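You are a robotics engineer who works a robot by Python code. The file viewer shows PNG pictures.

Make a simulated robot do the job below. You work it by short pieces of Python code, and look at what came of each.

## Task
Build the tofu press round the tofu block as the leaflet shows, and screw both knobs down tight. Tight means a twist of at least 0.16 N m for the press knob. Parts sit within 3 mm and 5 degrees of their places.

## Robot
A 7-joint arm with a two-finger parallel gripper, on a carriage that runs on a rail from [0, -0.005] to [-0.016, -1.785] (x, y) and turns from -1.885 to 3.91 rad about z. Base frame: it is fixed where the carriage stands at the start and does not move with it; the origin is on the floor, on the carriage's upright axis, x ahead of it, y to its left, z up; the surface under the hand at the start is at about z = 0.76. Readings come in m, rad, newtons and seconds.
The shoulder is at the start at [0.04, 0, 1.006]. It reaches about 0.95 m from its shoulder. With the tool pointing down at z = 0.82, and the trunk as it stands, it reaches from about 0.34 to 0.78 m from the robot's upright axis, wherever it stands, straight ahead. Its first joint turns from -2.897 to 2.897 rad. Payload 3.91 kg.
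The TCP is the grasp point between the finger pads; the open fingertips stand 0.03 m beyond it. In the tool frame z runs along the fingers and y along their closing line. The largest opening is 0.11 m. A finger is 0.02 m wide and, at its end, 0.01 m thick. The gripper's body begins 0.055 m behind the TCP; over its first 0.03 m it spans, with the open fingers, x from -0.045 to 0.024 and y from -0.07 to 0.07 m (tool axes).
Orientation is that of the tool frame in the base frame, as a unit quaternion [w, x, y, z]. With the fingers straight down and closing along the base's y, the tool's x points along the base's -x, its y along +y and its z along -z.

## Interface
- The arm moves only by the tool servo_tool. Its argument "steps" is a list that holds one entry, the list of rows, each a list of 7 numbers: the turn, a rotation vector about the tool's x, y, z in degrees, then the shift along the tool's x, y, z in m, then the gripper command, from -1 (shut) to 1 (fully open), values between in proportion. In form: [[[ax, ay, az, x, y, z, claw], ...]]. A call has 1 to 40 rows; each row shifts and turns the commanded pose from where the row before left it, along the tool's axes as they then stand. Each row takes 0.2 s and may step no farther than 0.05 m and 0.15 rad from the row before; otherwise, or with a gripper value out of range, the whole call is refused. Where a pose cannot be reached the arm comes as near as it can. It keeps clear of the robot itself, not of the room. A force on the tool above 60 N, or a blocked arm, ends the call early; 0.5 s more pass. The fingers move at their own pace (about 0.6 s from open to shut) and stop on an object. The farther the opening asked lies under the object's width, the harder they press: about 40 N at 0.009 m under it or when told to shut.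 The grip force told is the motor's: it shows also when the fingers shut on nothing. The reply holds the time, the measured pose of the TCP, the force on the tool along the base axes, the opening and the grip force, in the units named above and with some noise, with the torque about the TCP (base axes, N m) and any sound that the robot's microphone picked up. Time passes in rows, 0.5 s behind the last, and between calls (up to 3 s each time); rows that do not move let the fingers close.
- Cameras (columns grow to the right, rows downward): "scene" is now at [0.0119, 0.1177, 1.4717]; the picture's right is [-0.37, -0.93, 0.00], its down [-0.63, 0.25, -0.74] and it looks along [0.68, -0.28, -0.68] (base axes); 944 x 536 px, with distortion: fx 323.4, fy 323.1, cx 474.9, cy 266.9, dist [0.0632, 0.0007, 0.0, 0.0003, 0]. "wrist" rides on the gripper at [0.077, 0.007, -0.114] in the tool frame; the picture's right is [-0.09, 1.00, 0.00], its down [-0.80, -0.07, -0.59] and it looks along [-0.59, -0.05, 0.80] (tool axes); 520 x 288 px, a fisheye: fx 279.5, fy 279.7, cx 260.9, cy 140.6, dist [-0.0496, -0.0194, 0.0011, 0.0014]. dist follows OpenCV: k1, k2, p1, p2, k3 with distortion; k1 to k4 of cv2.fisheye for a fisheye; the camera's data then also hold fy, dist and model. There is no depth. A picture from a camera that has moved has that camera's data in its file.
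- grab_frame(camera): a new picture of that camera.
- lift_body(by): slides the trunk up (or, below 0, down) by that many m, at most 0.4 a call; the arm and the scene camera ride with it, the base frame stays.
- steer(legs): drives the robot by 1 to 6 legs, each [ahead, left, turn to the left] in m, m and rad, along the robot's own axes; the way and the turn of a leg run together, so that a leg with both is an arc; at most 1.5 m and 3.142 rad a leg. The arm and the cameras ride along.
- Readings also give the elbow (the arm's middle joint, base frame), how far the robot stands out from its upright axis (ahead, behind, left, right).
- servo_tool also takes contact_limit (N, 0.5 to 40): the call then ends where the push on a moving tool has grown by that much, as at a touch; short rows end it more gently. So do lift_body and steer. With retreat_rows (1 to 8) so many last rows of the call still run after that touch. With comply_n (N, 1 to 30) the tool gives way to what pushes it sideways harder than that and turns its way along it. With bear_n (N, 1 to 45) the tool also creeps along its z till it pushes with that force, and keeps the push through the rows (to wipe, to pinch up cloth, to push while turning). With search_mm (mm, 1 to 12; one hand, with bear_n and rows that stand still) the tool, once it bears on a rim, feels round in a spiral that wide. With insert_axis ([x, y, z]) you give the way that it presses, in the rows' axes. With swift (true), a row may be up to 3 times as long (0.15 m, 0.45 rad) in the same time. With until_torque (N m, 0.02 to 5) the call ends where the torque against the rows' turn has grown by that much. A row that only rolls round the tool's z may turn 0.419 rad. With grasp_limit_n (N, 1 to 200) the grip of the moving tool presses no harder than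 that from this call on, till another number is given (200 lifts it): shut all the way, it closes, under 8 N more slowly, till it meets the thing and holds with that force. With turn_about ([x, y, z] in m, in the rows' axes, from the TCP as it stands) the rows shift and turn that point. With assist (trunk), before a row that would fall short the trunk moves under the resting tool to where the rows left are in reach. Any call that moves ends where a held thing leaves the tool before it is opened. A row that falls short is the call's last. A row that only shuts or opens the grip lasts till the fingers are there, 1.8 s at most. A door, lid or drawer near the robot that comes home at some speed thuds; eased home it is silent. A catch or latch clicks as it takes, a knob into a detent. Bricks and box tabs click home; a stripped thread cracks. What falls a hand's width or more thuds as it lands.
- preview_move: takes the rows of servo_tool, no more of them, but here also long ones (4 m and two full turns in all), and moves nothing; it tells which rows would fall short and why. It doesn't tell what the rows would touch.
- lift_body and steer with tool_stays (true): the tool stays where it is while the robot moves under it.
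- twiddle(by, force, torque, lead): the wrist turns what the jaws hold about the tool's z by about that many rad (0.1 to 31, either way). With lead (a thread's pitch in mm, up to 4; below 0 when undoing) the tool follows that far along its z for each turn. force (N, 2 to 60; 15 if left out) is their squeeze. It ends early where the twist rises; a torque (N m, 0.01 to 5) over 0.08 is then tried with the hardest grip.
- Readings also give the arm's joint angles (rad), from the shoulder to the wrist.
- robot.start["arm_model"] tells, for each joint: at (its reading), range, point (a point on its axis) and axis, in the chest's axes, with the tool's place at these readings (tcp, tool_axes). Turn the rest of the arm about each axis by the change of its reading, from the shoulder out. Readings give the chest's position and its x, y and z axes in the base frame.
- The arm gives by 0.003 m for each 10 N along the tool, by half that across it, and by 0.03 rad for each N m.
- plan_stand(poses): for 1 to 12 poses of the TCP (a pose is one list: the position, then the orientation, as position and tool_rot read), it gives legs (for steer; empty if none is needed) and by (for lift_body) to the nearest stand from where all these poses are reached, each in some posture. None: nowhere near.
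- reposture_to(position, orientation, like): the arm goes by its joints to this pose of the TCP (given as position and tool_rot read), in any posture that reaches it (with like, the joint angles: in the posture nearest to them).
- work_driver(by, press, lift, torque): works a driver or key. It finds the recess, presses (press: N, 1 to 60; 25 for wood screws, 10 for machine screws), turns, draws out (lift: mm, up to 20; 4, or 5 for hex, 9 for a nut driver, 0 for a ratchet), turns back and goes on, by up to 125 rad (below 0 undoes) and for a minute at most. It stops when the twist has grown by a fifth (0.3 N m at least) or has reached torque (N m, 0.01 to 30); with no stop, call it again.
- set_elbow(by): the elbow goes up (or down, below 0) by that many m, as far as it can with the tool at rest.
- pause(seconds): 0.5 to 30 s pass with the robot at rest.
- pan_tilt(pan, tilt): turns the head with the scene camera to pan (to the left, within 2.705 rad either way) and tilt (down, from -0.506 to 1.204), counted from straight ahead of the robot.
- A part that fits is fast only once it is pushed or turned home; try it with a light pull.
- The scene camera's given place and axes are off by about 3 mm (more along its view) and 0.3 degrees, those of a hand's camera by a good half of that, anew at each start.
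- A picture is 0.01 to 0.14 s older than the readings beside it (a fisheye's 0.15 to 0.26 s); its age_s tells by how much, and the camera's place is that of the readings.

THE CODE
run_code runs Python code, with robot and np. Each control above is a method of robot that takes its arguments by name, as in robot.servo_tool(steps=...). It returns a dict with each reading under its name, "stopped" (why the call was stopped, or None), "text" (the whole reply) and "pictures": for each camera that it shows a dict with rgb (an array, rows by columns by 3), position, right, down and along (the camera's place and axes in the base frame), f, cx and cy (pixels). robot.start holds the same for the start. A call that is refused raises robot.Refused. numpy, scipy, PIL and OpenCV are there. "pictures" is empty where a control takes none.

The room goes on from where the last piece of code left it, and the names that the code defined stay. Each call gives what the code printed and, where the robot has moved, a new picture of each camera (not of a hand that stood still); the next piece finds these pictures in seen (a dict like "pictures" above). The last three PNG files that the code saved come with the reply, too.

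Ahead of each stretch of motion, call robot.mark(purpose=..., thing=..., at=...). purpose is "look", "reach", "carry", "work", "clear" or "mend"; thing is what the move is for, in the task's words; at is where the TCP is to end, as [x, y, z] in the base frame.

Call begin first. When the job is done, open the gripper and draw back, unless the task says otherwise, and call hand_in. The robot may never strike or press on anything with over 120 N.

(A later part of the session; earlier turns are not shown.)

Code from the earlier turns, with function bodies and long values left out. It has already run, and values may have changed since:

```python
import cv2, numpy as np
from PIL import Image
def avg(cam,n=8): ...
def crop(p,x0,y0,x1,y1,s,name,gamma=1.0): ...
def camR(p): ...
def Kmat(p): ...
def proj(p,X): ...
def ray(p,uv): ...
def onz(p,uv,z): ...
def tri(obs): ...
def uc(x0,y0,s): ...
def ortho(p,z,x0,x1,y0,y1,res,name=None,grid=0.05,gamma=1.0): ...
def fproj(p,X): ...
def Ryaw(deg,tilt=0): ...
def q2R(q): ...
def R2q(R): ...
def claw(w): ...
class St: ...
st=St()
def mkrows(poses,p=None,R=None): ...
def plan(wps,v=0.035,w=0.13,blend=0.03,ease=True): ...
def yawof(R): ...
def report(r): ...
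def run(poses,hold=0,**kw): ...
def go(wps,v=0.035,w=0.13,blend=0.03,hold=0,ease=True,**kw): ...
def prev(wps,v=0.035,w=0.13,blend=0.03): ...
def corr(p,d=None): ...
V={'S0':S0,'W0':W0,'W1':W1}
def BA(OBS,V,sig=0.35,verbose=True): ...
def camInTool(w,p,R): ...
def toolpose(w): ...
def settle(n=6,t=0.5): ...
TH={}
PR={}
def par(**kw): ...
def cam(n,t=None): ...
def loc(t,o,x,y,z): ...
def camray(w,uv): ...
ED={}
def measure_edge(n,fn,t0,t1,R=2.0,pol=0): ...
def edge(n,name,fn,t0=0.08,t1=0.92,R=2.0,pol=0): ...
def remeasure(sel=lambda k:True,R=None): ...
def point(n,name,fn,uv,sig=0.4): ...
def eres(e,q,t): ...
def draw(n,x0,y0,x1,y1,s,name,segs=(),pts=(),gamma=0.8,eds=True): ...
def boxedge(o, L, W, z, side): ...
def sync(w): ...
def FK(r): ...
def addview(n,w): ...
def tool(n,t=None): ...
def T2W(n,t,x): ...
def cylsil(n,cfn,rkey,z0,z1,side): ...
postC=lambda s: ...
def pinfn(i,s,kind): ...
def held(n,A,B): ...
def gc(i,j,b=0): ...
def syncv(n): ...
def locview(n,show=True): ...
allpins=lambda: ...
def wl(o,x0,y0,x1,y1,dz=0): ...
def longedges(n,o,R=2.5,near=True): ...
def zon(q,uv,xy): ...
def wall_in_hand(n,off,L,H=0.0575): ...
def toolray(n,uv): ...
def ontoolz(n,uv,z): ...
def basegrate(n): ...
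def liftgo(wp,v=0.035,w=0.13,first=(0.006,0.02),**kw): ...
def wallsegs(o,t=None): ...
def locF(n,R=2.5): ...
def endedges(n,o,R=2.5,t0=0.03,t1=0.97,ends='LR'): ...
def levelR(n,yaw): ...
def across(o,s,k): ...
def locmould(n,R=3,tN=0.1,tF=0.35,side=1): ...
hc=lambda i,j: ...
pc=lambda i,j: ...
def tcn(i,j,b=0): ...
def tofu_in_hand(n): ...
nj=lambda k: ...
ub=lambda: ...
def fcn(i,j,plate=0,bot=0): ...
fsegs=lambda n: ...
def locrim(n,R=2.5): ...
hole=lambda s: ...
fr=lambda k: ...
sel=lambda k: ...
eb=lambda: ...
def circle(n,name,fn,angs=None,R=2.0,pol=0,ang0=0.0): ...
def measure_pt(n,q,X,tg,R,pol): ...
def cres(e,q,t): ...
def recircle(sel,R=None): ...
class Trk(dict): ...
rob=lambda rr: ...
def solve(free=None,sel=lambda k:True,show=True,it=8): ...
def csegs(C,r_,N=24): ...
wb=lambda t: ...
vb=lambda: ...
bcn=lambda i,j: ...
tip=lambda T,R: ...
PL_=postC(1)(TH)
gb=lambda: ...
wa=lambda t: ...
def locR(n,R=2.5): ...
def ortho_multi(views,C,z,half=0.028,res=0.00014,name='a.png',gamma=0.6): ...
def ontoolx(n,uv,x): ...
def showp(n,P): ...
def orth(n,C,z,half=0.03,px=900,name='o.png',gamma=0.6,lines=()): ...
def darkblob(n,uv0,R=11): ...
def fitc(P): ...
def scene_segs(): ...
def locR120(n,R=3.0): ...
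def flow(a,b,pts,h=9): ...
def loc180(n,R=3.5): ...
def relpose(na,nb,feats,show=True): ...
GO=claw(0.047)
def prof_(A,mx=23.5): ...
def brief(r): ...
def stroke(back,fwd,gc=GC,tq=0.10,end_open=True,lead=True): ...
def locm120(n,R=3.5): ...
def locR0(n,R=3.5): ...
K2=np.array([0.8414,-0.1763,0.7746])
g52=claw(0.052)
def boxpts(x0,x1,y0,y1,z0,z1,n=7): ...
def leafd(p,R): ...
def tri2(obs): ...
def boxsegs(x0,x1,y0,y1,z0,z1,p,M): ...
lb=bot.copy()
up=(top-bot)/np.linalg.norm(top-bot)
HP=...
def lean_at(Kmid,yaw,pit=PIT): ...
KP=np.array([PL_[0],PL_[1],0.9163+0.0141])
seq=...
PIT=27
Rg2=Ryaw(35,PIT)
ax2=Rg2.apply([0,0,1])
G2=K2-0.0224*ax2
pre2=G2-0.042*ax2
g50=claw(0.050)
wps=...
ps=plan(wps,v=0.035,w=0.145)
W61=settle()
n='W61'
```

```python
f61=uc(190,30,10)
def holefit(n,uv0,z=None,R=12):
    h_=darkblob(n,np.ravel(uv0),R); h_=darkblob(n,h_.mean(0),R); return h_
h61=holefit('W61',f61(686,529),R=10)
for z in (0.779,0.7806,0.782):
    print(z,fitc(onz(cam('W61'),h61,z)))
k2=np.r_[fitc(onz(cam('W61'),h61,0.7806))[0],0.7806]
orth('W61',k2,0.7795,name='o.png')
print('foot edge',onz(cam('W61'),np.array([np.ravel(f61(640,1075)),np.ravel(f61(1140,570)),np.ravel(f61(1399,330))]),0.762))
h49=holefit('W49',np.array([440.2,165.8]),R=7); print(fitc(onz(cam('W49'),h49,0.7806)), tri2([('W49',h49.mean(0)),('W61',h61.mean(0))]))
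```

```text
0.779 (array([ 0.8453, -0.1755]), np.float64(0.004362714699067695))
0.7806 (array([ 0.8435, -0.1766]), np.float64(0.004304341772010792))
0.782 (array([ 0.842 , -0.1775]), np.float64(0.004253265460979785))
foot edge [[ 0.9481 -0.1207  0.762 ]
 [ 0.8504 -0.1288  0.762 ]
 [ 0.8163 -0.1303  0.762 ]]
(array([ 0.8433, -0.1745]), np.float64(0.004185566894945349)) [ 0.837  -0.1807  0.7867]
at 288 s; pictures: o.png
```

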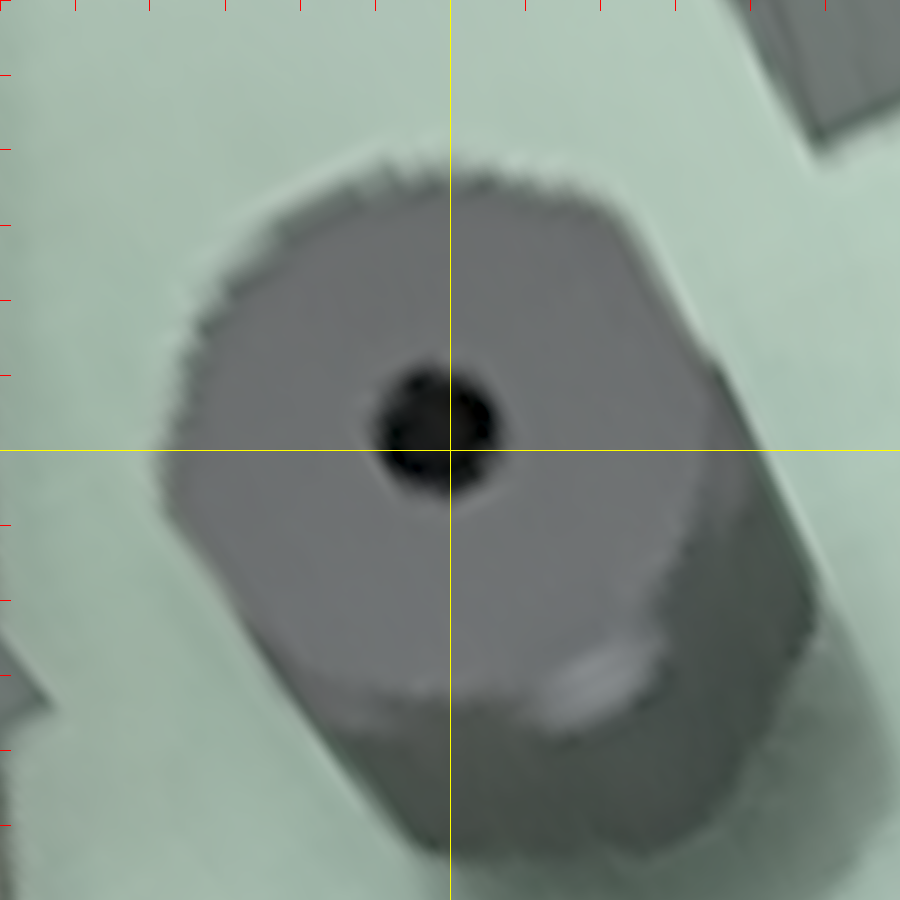

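```python
K2=np.array([k2[0],k2[1],0.7748])
Rg2=Ryaw(33.5,PIT); ax2=Rg2.apply([0,0,1]); G2=K2-0.0224*ax2
print('leaflet clearance',leafd(G2,Rg2))
off=st.p-tool('W61')[0]
g47=claw(0.047)
ps=[(G2+off-d*ax2,Rg2,g) for d,g in [(0.032,g50),(0.020,g50),(0.009,g47),(0.0,g47)]]
r=run(ps,contact_limit=6)
if r['stopped'] is None:
    w=avg('wrist',1)
    r=run([(st.p,Rg2,-1)])
    W62=settle(n=10); addview('W62',W62)
    draw('W62',190,40,330,160,10,'a.png',eds=False,gamma=0.55)
```

```text
leaflet clearance 0.00916753208610638
t 290.4 pos [0.8361, -0.1833, 0.7951] err mm [ 1.2 -0.7  0.7] rot err deg [-0.05 -0.21  0.31] F [-0.5, 0.8, -1.8] T [-0.01, 0.0, 0.02] w 0.0473 gf 0.1 stopped None
    ['joint angles: [-0.021, 1.269, 0.047, 0.707, 0.284, 0.778, -0.726]', "joints allow a turn about the tool's z of: [3.84, -2.618]", 'chest position: [-0.0027, -0.2627, 1.0063]', 'stops so far: 1, the hardest at 106 N']
t 291.5 pos [0.8361, -0.1832, 0.7952] err mm [ 1.2 -0.6  0.8] rot err deg [-0.01 -0.32  0.3 ] F [0.7, 1.3, 0.1] T [0.0, 0.02, 0.03] w 0.034 gf 39.5 stopped None
    ['mean force: [-0.03, 0.08, -0.03]', 'joint angles: [-0.021, 1.267, 0.047, 0.707, 0.284, 0.778, -0.726]', "joints allow a turn about the tool's z of: [3.84, -2.618]", 'chest position: [-0.0027, -0.2627, 1.0063]', 'stops so far: 1, the hardest at 106 N']
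settled [ 0.8346 -0.1821  0.7973] yaw 33.96 err mm [-0.4  0.5  2.8] rot err [-0.08 -0.32  0.33] F [-0.23, 0.11, -0.53] w 0.034 gf 40.0
at 292 s; pictures: scene, wrist, a.png
```

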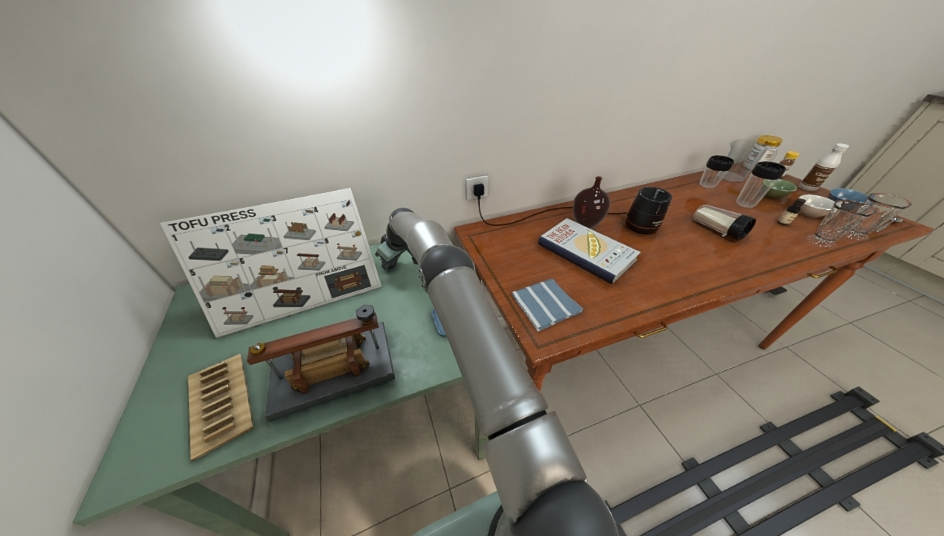

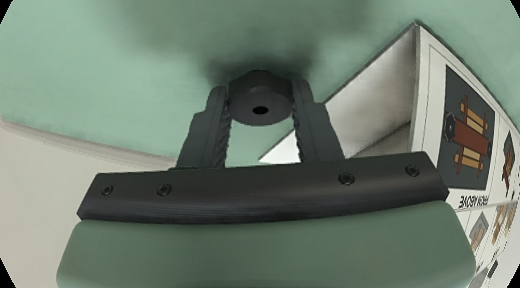

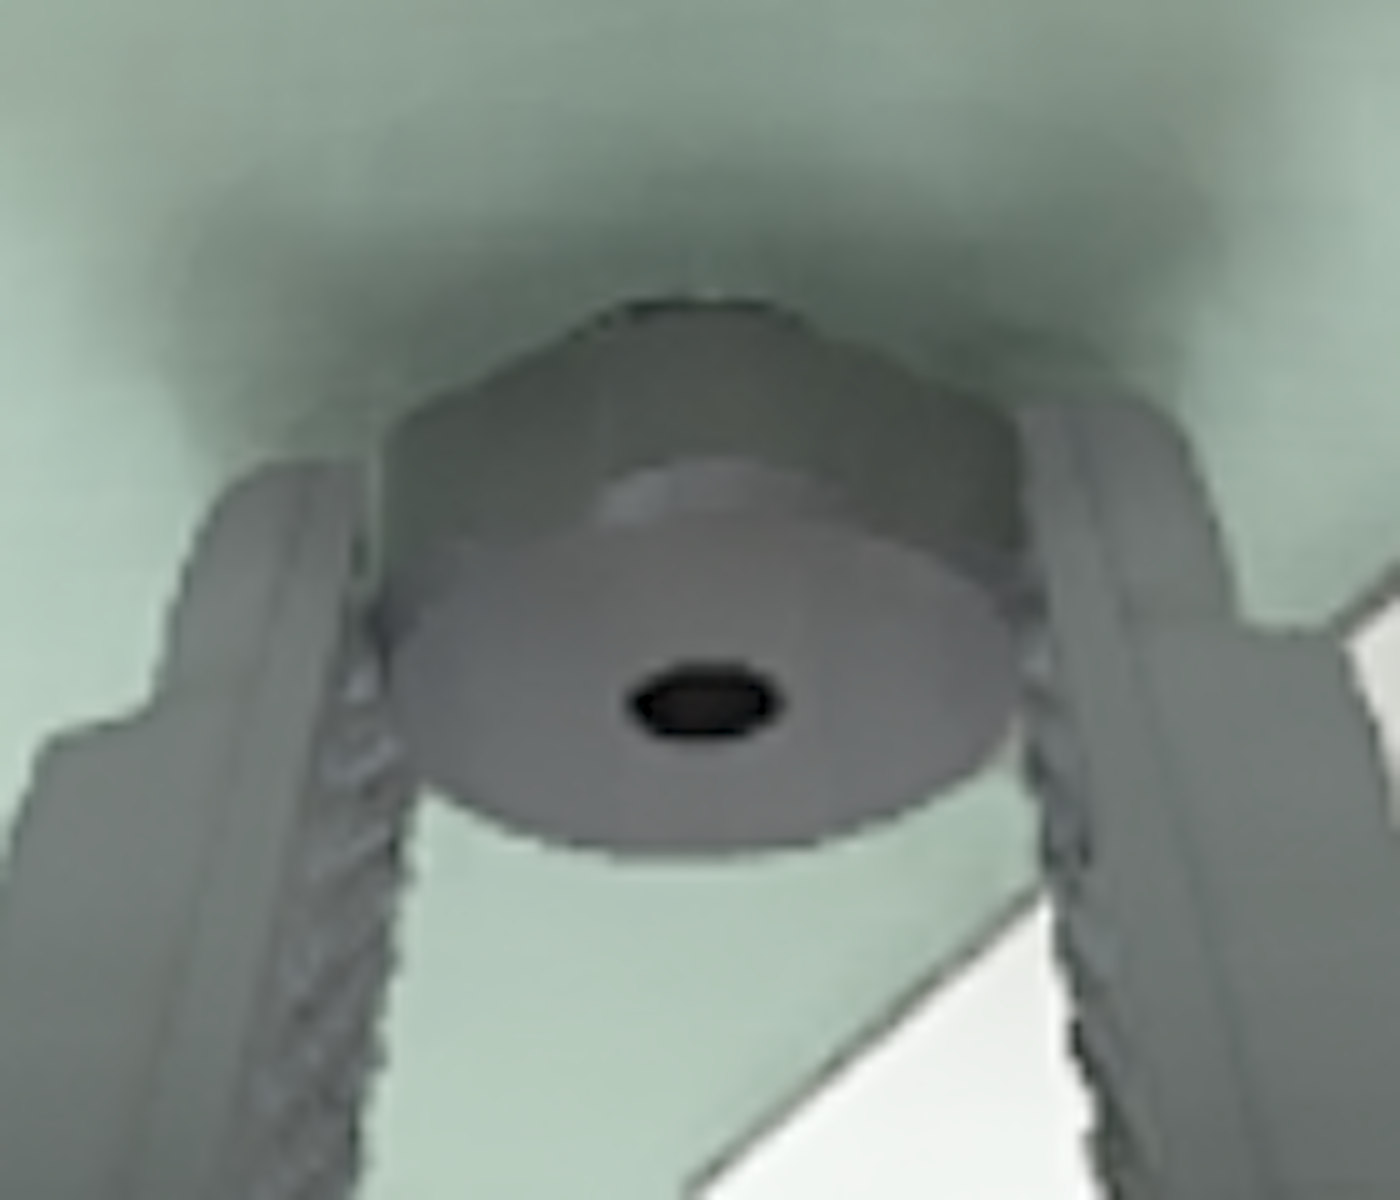

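```python
def rimpts(n,C,ax,r0,angs,ref,R=2.5,pol=0):
    """edge points near a circle (centre C, axis ax) in view n"""
    q=cam(n); e1=np.array(ref,float); e1=e1-ax*(e1@ax); e1/=np.linalg.norm(e1); e2=np.cross(ax,e1); out=[]
    for a_ in np.radians(angs):
        u=e1*np.cos(a_)+e2*np.sin(a_); tg=np.cross(ax,u)*r0*0.01
        m=measure_pt(n,q,C+u*r0,tg,R,pol)
        if m is not None: out.append(m)
    return np.array(out)
Z=np.array([0,0,1.])
h62=holefit('W62',uc(190,40,10)(705,703),R=12)
for z in (0.779,0.7806,0.782,0.7835):
    print(z,fitc(onz(cam('W62'),h62,z)))
c62=np.r_[fitc(onz(cam('W62'),h62,0.7820))[0],0.7820]
orth('W62',c62,0.7820,name='o.png')
orth('W61',k2,0.7806,name='o1.png')
# first knob, on the post
for i in range(6): TH['W59_%d'%i]=0.
hb=holefit('W59',np.array([258.1,112.7]),R=13); z59=tool('W59')[0][2]-0.0137
c59=np.r_[fitc(onz(cam('W59'),hb,z59))[0],z59]; print(fitc(onz(cam('W59'),hb,z59)))
orth('W59',c59,z59,name='o2.png',gamma=0.8)
```

```text
0.779 (array([ 0.8453, -0.1753]), np.float64(0.004405929180253049))
0.7806 (array([ 0.8432, -0.1765]), np.float64(0.004322874463615616))
0.782 (array([ 0.8413, -0.1776]), np.float64(0.004250201586519068))
0.7835 (array([ 0.8393, -0.1788]), np.float64(0.004172337789788575))
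(array([ 0.5192, -0.0905]), np.float64(0.004323364711802329))
at 292 s; pictures: o.png, o1.png, o2.png
```

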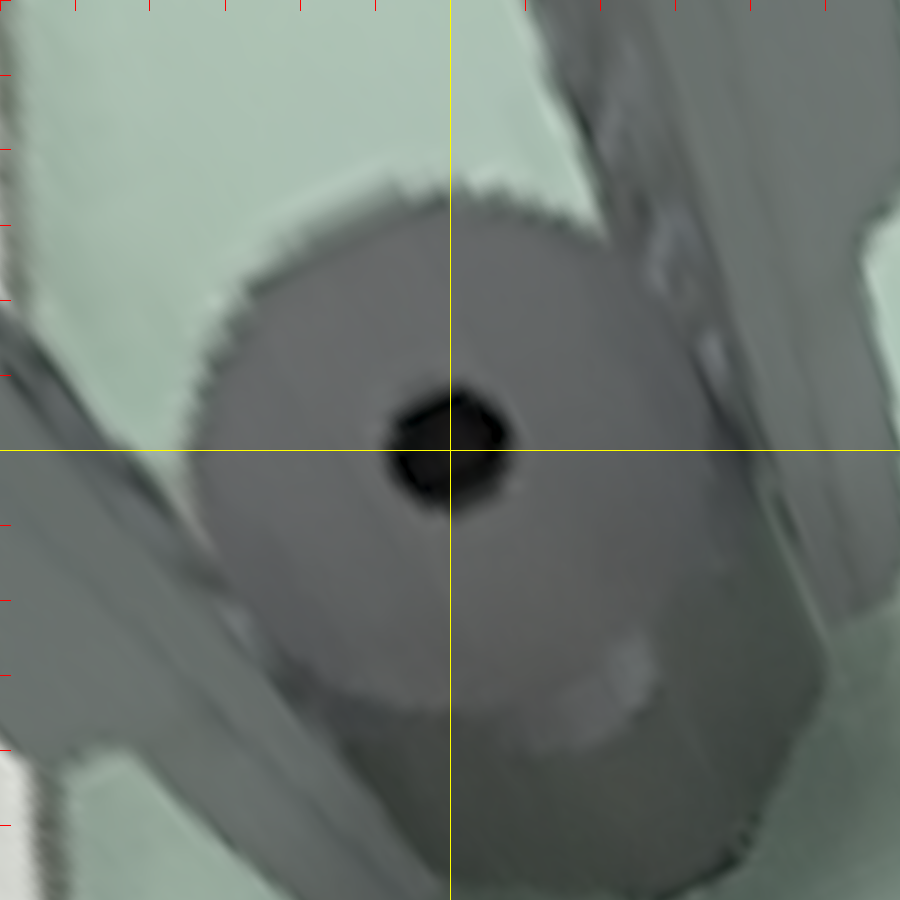

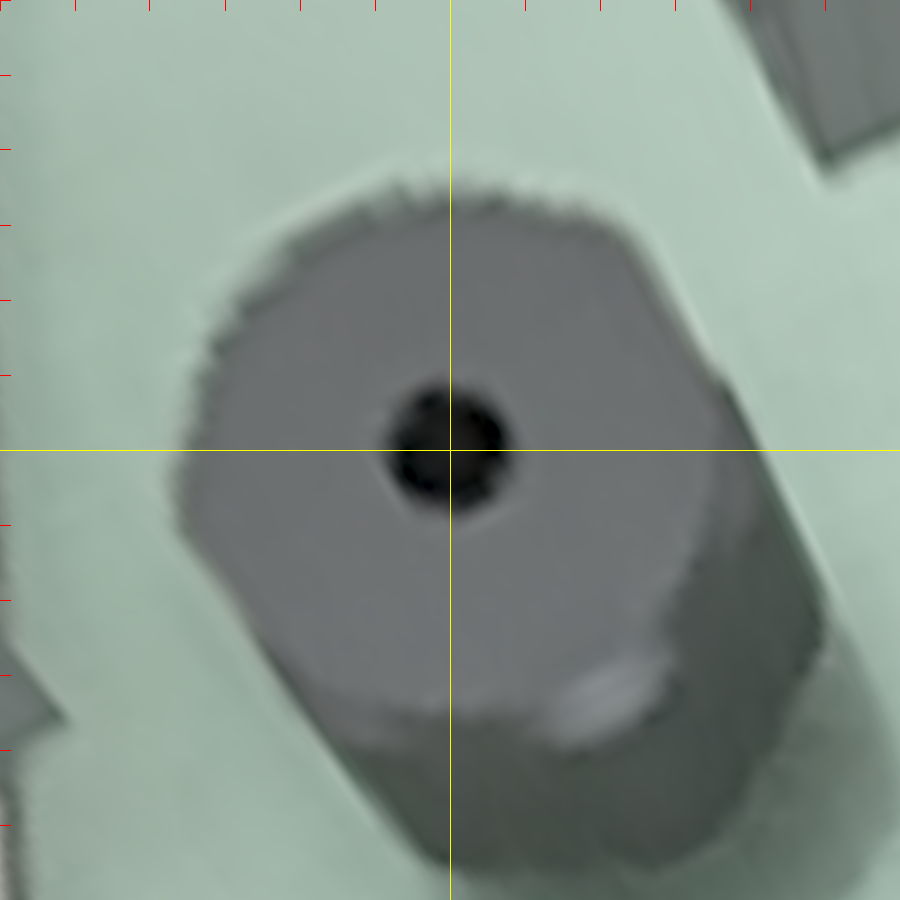

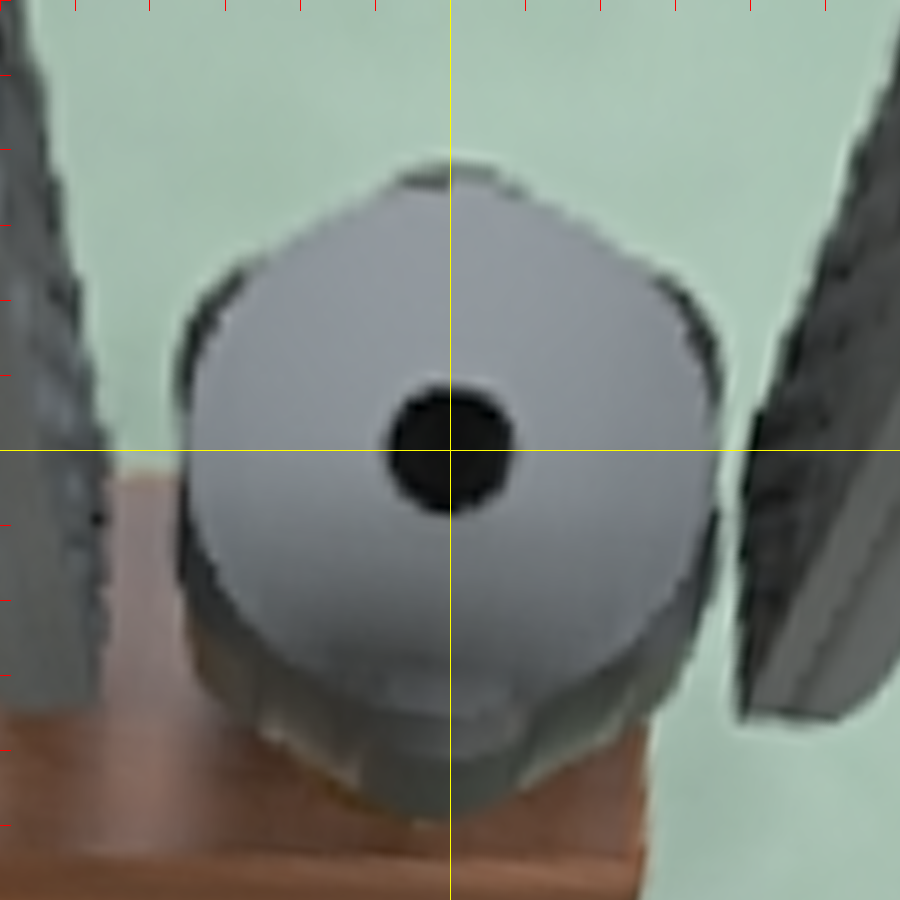

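```python
def planeR(n,uv,C,ax):
    q=cam(n); o=np.array(q['position']); d=onz(q,uv,0.0)-o
    t=((C-o)@ax)/(d@ax); return np.linalg.norm(o+d*t[:,None]-C,axis=1)
fw=np.array([np.cos(np.radians(33)),np.sin(np.radians(33)),0])
# radius of the top face from the first knob (bright face against dark chamfers)
rp59=rimpts('W59',c59,Z,0.0176,np.r_[-8:9:4,50:71:4,110:131:4,-70:-49:4,-130:-109:4],[1,0,0],R=1.5)
print('W59 rim',np.round(planeR('W59',rp59,c59,Z)*1e3,2))
rp61=rimpts('W61',k2,Z,0.0176,np.r_[-40:41:4],fw,R=2); print('W61 rim',np.round(planeR('W61',rp61,k2,Z)*1e3,2))
rp62=rimpts('W62',c62,Z,0.0176,np.r_[-48:65:4],fw,R=2); print('W62 rim',np.round(planeR('W62',rp62,c62,Z)*1e3,2))
feats=[(383,13,0.764),(410,47,0.80),(402,145,0.85),(462,163,0.86),(467,95,0.81),(255,137,0.762),(21,98,0.76),(430,78,0.81),(425,135,0.84)]
# heights of the printed points from the leaflet's plane
nl=np.cross(up,[0.035,1,0]); nl/=np.linalg.norm(nl)
def onleaf(n,uv):
    q=cam(n); o=np.array(q['position']); d=onz(q,np.array(uv,float),0.0)[0]-o; return o+d*((lb-o)@nl)/(d@nl)
print([np.round(onleaf('W61',q[:2]),3).tolist() for q in feats])
print(onz(cam('W61'),np.array([382.5,12.]),0.764),onz(cam('W62'),np.array([415.5,20.5]),0.764))
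draw('W62',380,0,520,140,8,'a.png',eds=False); draw('W61',350,0,490,140,8,'b.png',eds=False)
```

```text
W59 rim [17.8  17.85 17.39 17.33 17.57 17.7  17.58 17.81 17.86 17.7  17.59 17.59 17.73 17.66 17.75 17.7  17.46 17.8  17.89 18.38 17.42 17.68 17.69 17.85
 17.85 17.8 ]
W61 rim [17.37 17.39 17.47 17.22 17.62 18.05 17.83 17.76 17.69 17.68 17.75 17.88 17.89 17.26 17.15 17.47 17.4  17.31 17.63 17.52 17.71]
W62 rim [17.47 17.84 17.46 17.65 17.59 17.28 17.11 18.02 17.79 17.68 17.64 17.67 17.73 17.33 17.03 17.2  17.57 17.54 17.41 17.54 17.33 17.48 17.27 17.47
 17.48 17.58 17.7  17.83 17.77]
[[0.757, -0.134, 0.763], [0.762, -0.098, 0.769], [0.797, -0.093, 0.83], [0.798, 0.062, 0.822], [0.759, 0.051, 0.755], [0.803, -0.204, 0.847], [0.803, -0.301, 0.853], [0.768, -0.061, 0.777], [0.791, -0.059, 0.818]]
[[ 0.7564 -0.136   0.764 ]] [[ 0.7547 -0.1362  0.764 ]]
at 292 s; pictures: a.png, b.png
```

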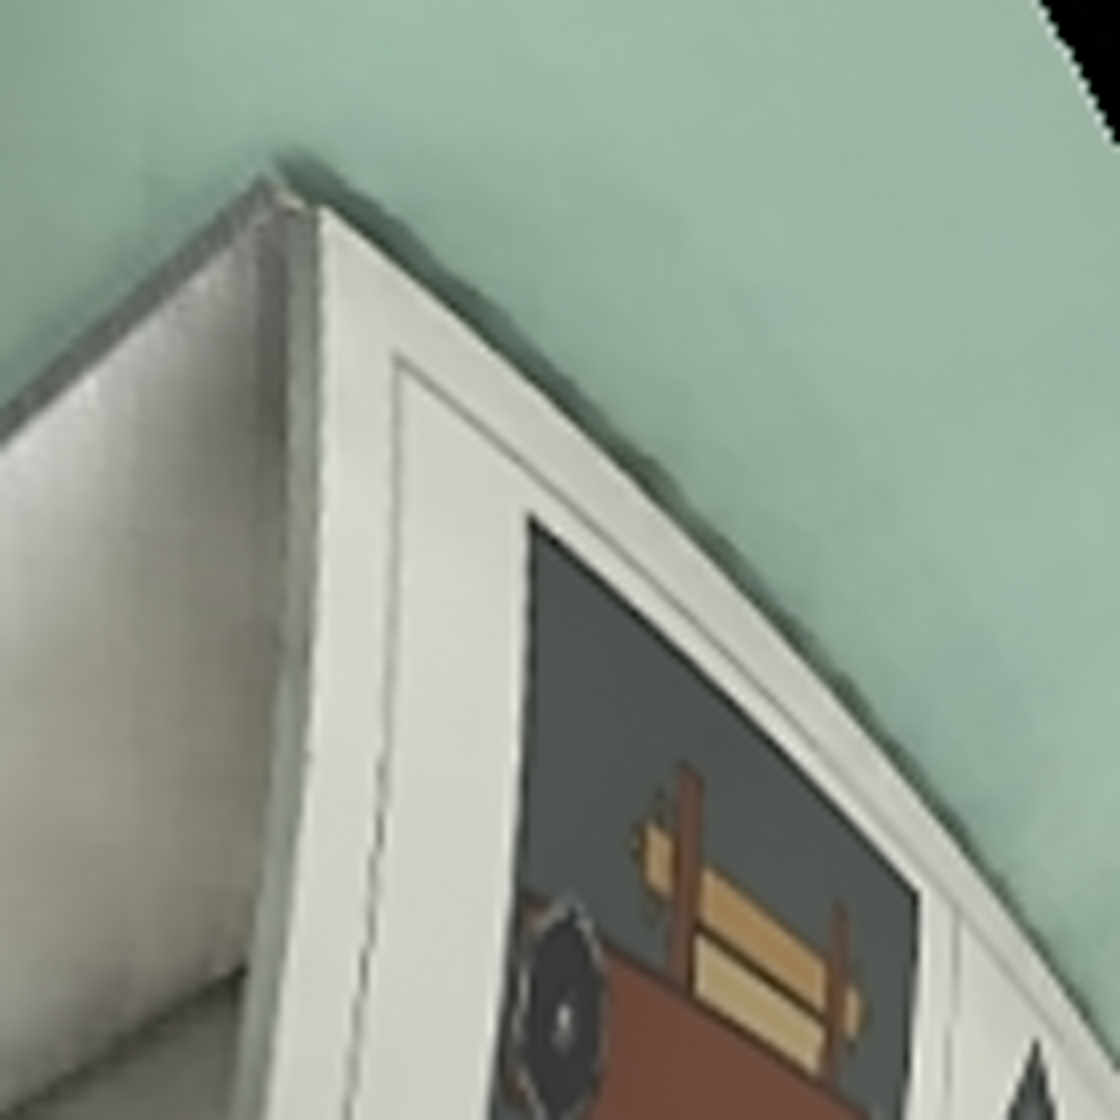

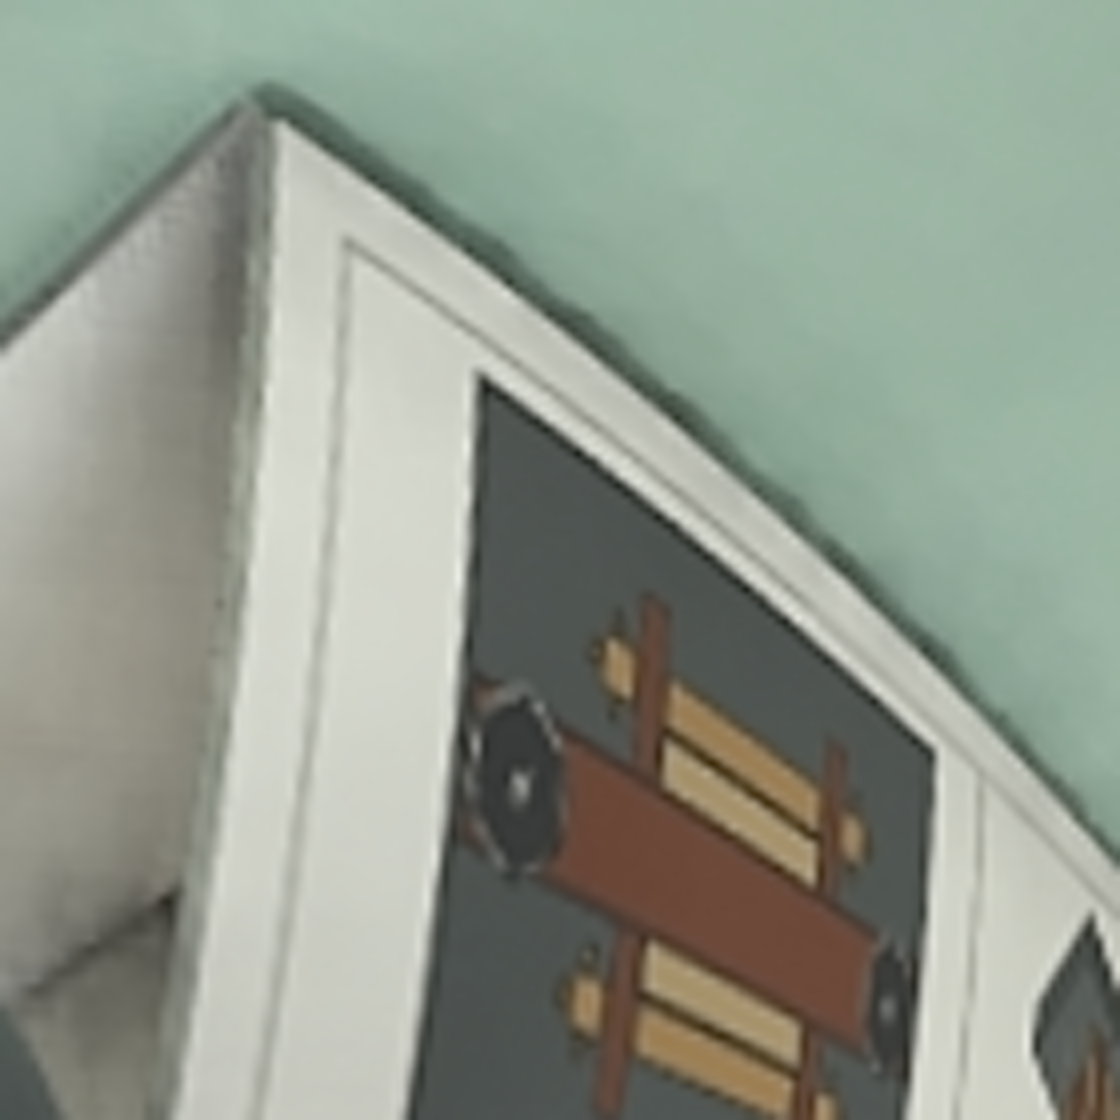

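```python
zt=0.7816
c62=np.r_[fitc(onz(cam('W62'),h62,zt))[0],zt]
p62,M62=tool('W62')
topT=M62.T@(c62-p62); upT=M62.T@Z
print('top in tool',topT*1e3,'up in tool',upT,'pitch',np.degrees(np.arctan2(upT[0],upT[2])))
print('reading rot',q2R(st.last['tool_rot']).inv().apply(Z))
upT=(upT+q2R(st.last['tool_rot']).inv().apply(Z))/2; upT[1]=0; upT/=np.linalg.norm(upT)
PITh=np.degrees(np.arctan2(-upT[0],-upT[2])); print(PITh, Ryaw(0,PITh).inv().apply(Z),upT)
botT=topT-0.020*upT; print('bottom in tool',botT*1e3)
def lean(B,yaw,g=-1):
    R_=Ryaw(yaw,PITh); return (np.array(B)-R_.apply(botT),R_,g)
Y0=90
hov=lean([PL_[0],PL_[1],0.9163+0.022],Y0)
p0=st.p.copy(); st.g=-1
ps=[(p0+d,st.R,-1) for d in (np.array([-0.001,-0.001,0.006]),np.array([-0.007,-0.005,0.02]))]; st.p=ps[-1][0]
wps=[(p0+np.array([-0.05,-0.03,0.085]),Ryaw(35,PITh),-1),(np.array([0.66,-0.16,0.995]),Ryaw(52,PITh),-1),(np.array([0.54,0.06,1.0]),Ryaw(82,PITh),-1),hov]
ps+=plan(wps,v=0.04,w=0.13); st.p=p0
print(len(ps),[round(leafd(p,R)*1e3) for p,R,g in ps])
print([np.round(p+R.apply(botT),3).tolist() for p,R,g in ps])
cone=[lean([PL_[0],PL_[1],0.9163],y_) for y_ in (90,70,50,30,10,-10,-30)]
print([round(leafd(p,R)*1e3) for p,R,g in cone],[round(float((p+R.apply(HP[343:]))[:,2].min()),3) for p,R,g in cone])
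print(robot.preview_move(steps=[mkrows(ps+cone)])['text'])
```

```text
top in tool [-0.5754 -0.0343 17.8984] up in tool [-0.4574 -0.0043 -0.8892] pitch -152.77779588665368
reading rot [-0.458  -0.0033 -0.8889]
27.241155802397987 [-0.4577  0.     -0.8891] [-0.4577  0.     -0.8891]
bottom in tool [ 8.5793 -0.0343 35.6802]
18 [13, 22, 22, 27, 51, 77, 97, 118, 145, 160, 176, 192, 209, 225, 241, 254, 257, 257]
[[0.841, -0.179, 0.765], [0.835, -0.183, 0.779], [0.825, -0.189, 0.794], [0.805, -0.2, 0.825], [0.782, -0.203, 0.853], [0.755, -0.191, 0.878], [0.727, -0.18, 0.903], [0.7, -0.168, 0.928], [0.673, -0.156, 0.953], [0.651, -0.128, 0.96], [0.632, -0.094, 0.961], [0.613, -0.06, 0.961], [0.594, -0.026, 0.962], [0.575, 0.008, 0.963], [0.556, 0.042, 0.964], [0.539, 0.076, 0.96], [0.526, 0.109, 0.944], [0.522, 0.12, 0.938]]
[246, 249, 252, 259, 269, 269, 259] [0.989, 0.989, 0.989, 0.989, 0.989, 0.989, 0.989]
every row is in reach
at 292 s; pictures: scene, wrist
```

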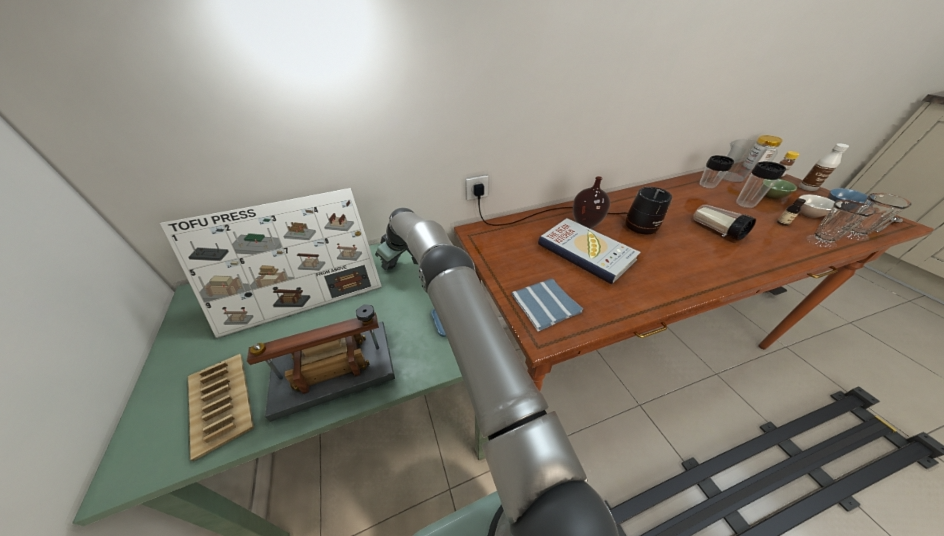

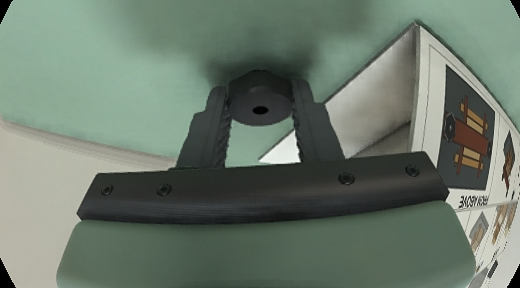

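```python
robot.mark(purpose='carry',thing='press knob',at=[float(x) for x in cone[0][0]])
r=run(ps)
W63=settle(n=10); n='W63'; addview(n,W63)
for i in range(6): PR['%s_%d'%(n,i)]=(0.,0.001 if i<3 else 0.002)
print('knob in picture moved',np.round(flow(W62,W63,[(260,110),(261,89),(260,125)],h=6),2), holefit(n,np.array([260,110.]),R=12).mean(0)-h62.mean(0))
draw(n,110,0,410,170,5,'a.png',segs=scene_segs(),eds=False,gamma=0.7)
draw(n,215,25,305,135,11,'b.png',segs=scene_segs(),eds=False,gamma=0.7)
```

```text
t 296.1 pos [0.5221, 0.1101, 0.9722] err mm [ 0.4 -1.4 -1.7] rot err deg [-0.01 -0.29  0.18] F [1.1, -0.1, -0.7] T [0.01, -0.01, -0.01] w 0.034 gf 40.1 stopped None
    ['joint angles: [-0.215, 0.588, 0.44, 1.567, 0.227, 0.778, -1.157]', "joints allow a turn about the tool's z of: [4.712, -2.618]", 'chest position: [-0.003, -0.2628, 1.0047]', 'stops so far: 1, the hardest at 106 N']
settled [0.5212 0.1107 0.9741] yaw 90.31 err mm [-0.5 -0.8  0.2] rot err [ 0.02 -0.28  0.17] F [-0.12, -0.07, -0.32] w 0.034 gf 40.0
knob in picture moved [[   0.1     0.13]
 [ 264.2  -122.57]
 [   4.67   -0.73]] [-0.0118  0.031 ]
at 297 s; pictures: scene, wrist, a.png, b.png
```

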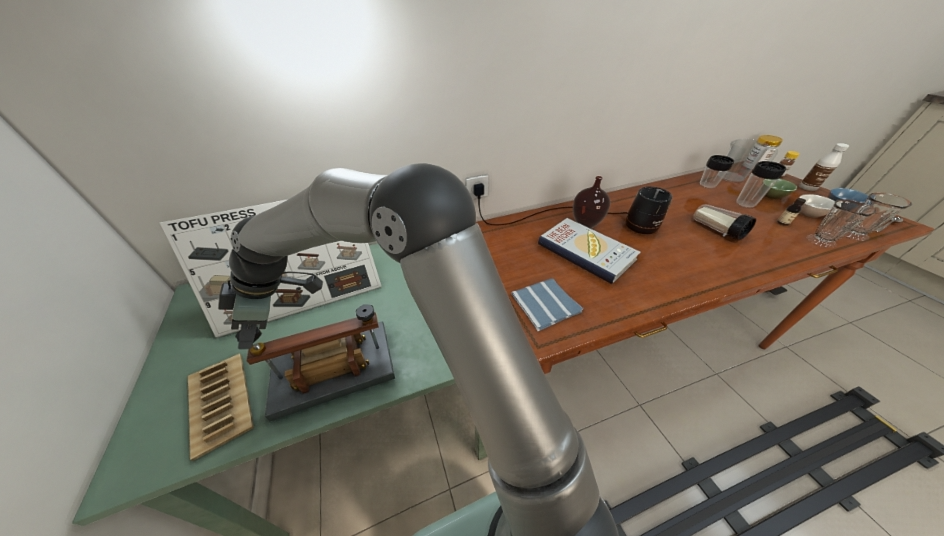

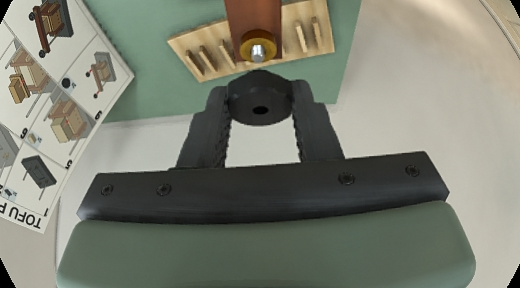

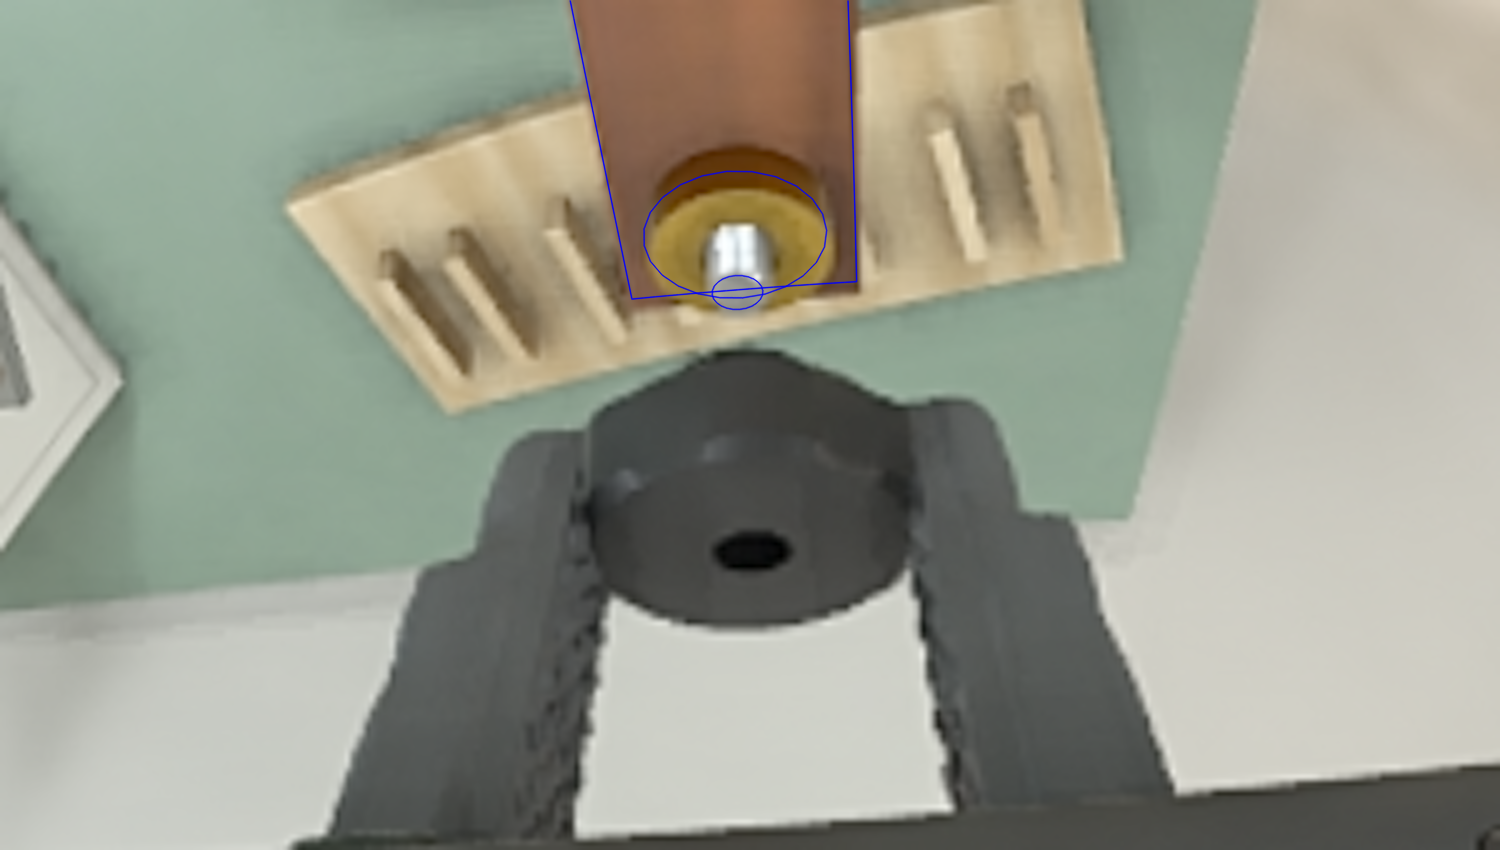

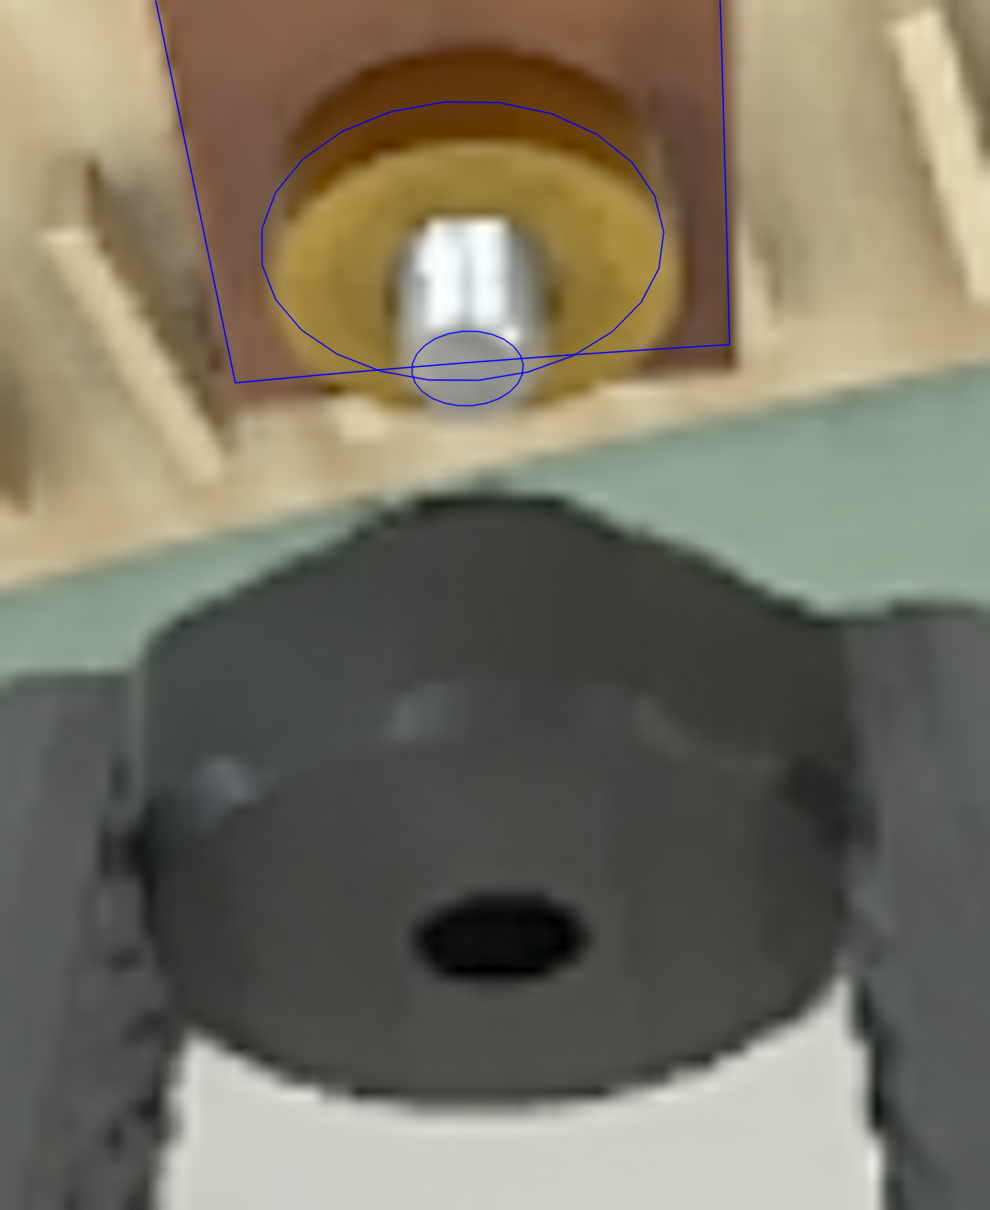

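```python
g63=uc(215,25,11)
c=cam(n)
wc=onz(c,g63(478,278),0.9115)[0]
rp=rimpts(n,wc,Z,0.012,np.r_[-60:-19:8,20:61:8,70:291:8],[0,1,0],R=1.6)
for z in (0.9095,0.9105,0.9115,0.9125,0.9135):
    P=onz(c,rp,z); cc,rr=fitc(P); e=np.linalg.norm(P[:,:2]-cc,axis=1)-rr; ok=np.abs(e)<1.5*e.std()+1e-4; cc,rr=fitc(P[ok]); print(z,cc,round(rr*1e3,2),round(e[ok].std()*1e3,2),ok.sum())
for z in (0.917,0.918,0.919,0.920): print('tip',onz(c,g63(472,378),z))
print('knob bottom',T2W(n,TH,botT),'tool',tool(n)[0],'cmd',st.p)
ED[(n,'tmp')]=dict(fn=lambda t:(wc,wc+[0,0,1e-4]),t0=0,t1=1,R=1,pol=0,uv=rp,rays=camray(V[n],rp))
draw(n,232,25,285,70,20,'b.png',gamma=0.9); del ED[(n,'tmp')]
S63=avg('scene',10); addview('S63',S63)
segs=list(csegs(T2W(n,TH,topT),0.0176))+list(csegs(np.array([PL_[0],PL_[1],0.9105]),0.012))
draw('S63',225,315,285,375,16,'c.png',segs=segs,eds=False,gamma=0.6)
```

```text
0.9095 [0.5212 0.1228] 12.17 0.14 38
0.9105 [0.5211 0.1217] 12.08 0.14 38
0.9115 [0.5211 0.1207] 11.99 0.14 38
0.9125 [0.521  0.1197] 11.9 0.14 38
0.9135 [0.521  0.1187] 11.8 0.14 38
tip [[0.5216 0.1229 0.917 ]]
tip [[0.5216 0.1218 0.918 ]]
tip [[0.5215 0.1207 0.919 ]]
tip [[0.5214 0.1197 0.92  ]]
knob bottom [0.5213 0.1194 0.9385] tool [0.5212 0.1107 0.9741] cmd [0.5217 0.1115 0.9739]
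at 297 s; pictures: b.png, c.png
```

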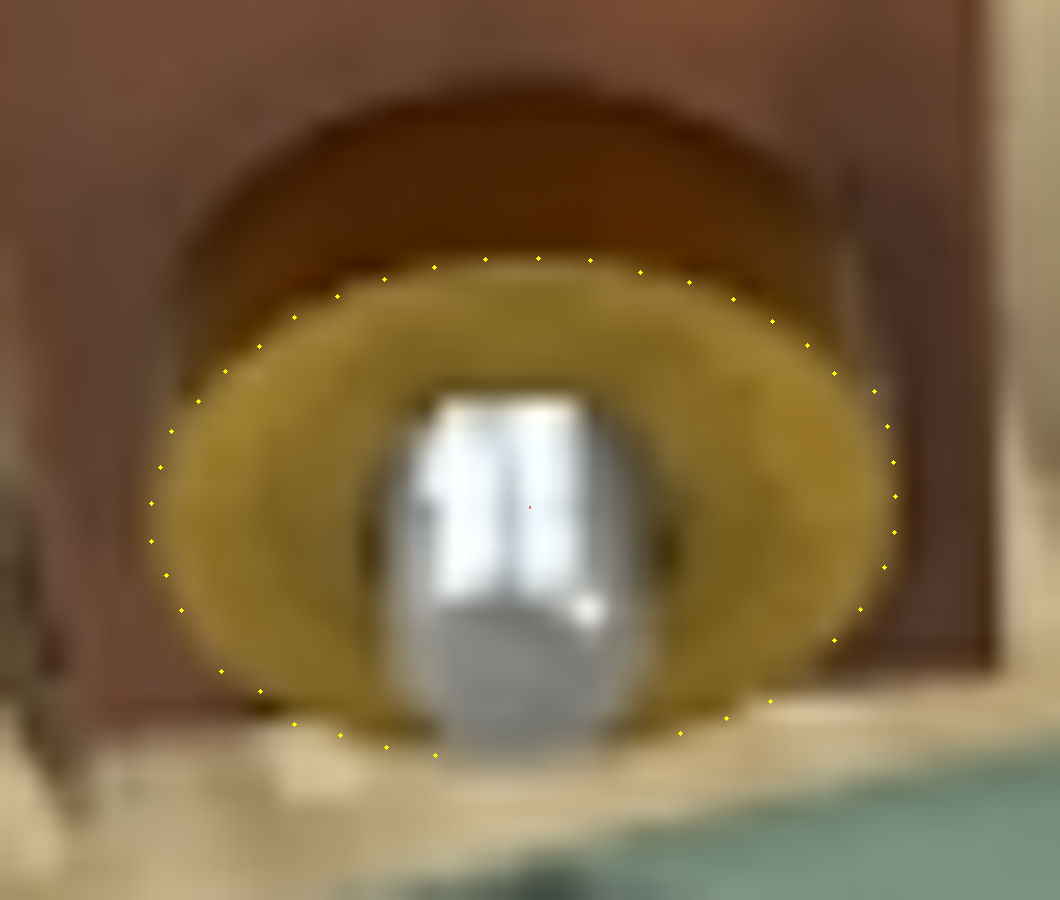

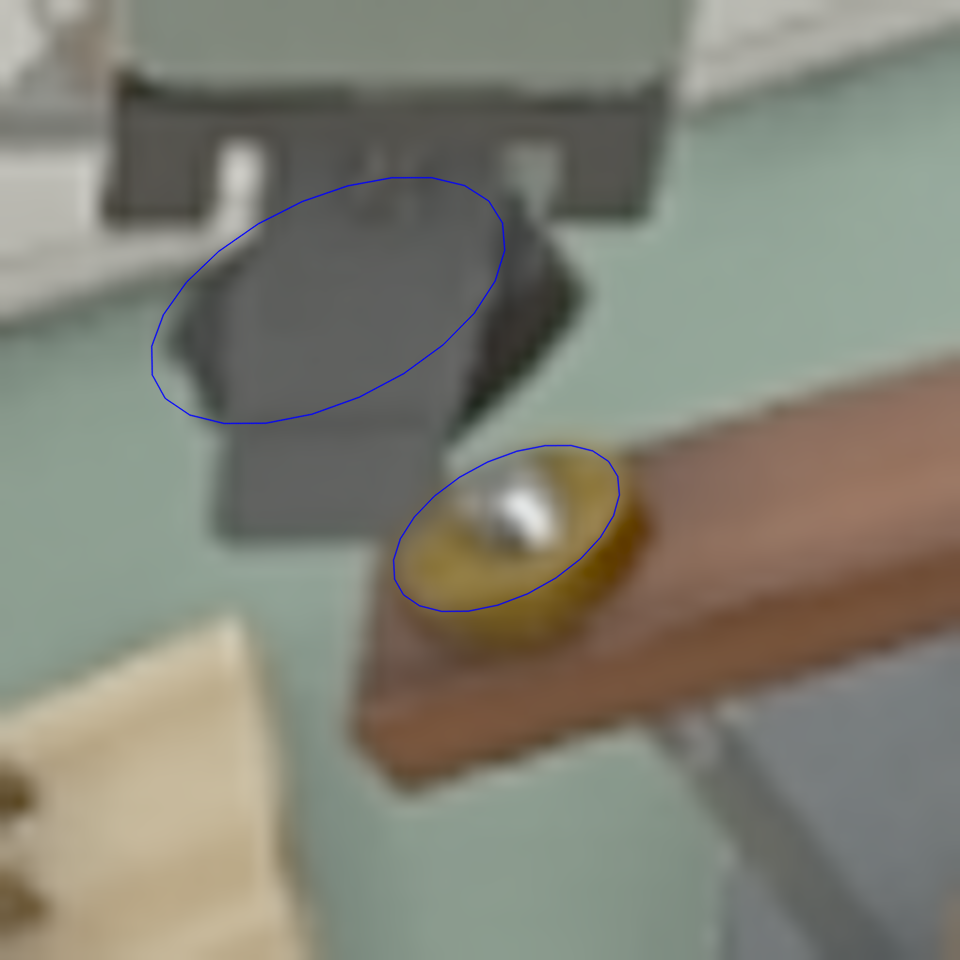

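```python
def knobsegs(top,yaw,r_v=0.020,r_f=0.01765):
    S=[]; th=np.radians(np.arange(0,361,5))
    # six lobes: core circle and small circles
    rl=0.0075; dl=r_v-rl; rr=[]
    for t in th:
        d=(t+np.pi/6)%(np.pi/3)-np.pi/6; s2=rl**2-(dl*np.sin(d))**2
        rr.append(max(r_f,dl*np.cos(d)+np.sqrt(max(s2,0))))
    rr=np.array(rr)
    for dz,r_ in ((0,np.full(len(th),r_f)),(-0.0016,rr),(-0.0108,rr)):
        P=top+np.c_[r_*np.cos(th+np.radians(yaw)),r_*np.sin(th+np.radians(yaw)),np.full(len(th),dz)]
        S+=[(P[i],P[i+1]) for i in range(len(th)-1)]
    return S
draw('W63',215,55,305,135,11,'a.png',segs=knobsegs(T2W(n,TH,topT),90.3),eds=False,gamma=0.6)
p_,M_=tool(n)
fing=boxsegs(-0.01,0.01,0.017,0.027,0.0,0.03,p_,M_)
rail=boxsegs(-0.024,0.024,0.0539,0.054,-0.0685,-0.055,p_,M_)
segs=knobsegs(T2W(n,TH,topT),90.3)+list(csegs(np.array([0.5211,0.121,0.9112]),0.012))+fing+rail
draw('S63',228,315,275,362,22,'c.png',segs=segs,eds=False,gamma=0.6)
draw('S63',228,315,275,362,22,'d.png',eds=False,gamma=0.6)
```

```text
at 297 s; pictures: a.png, c.png, d.png
```

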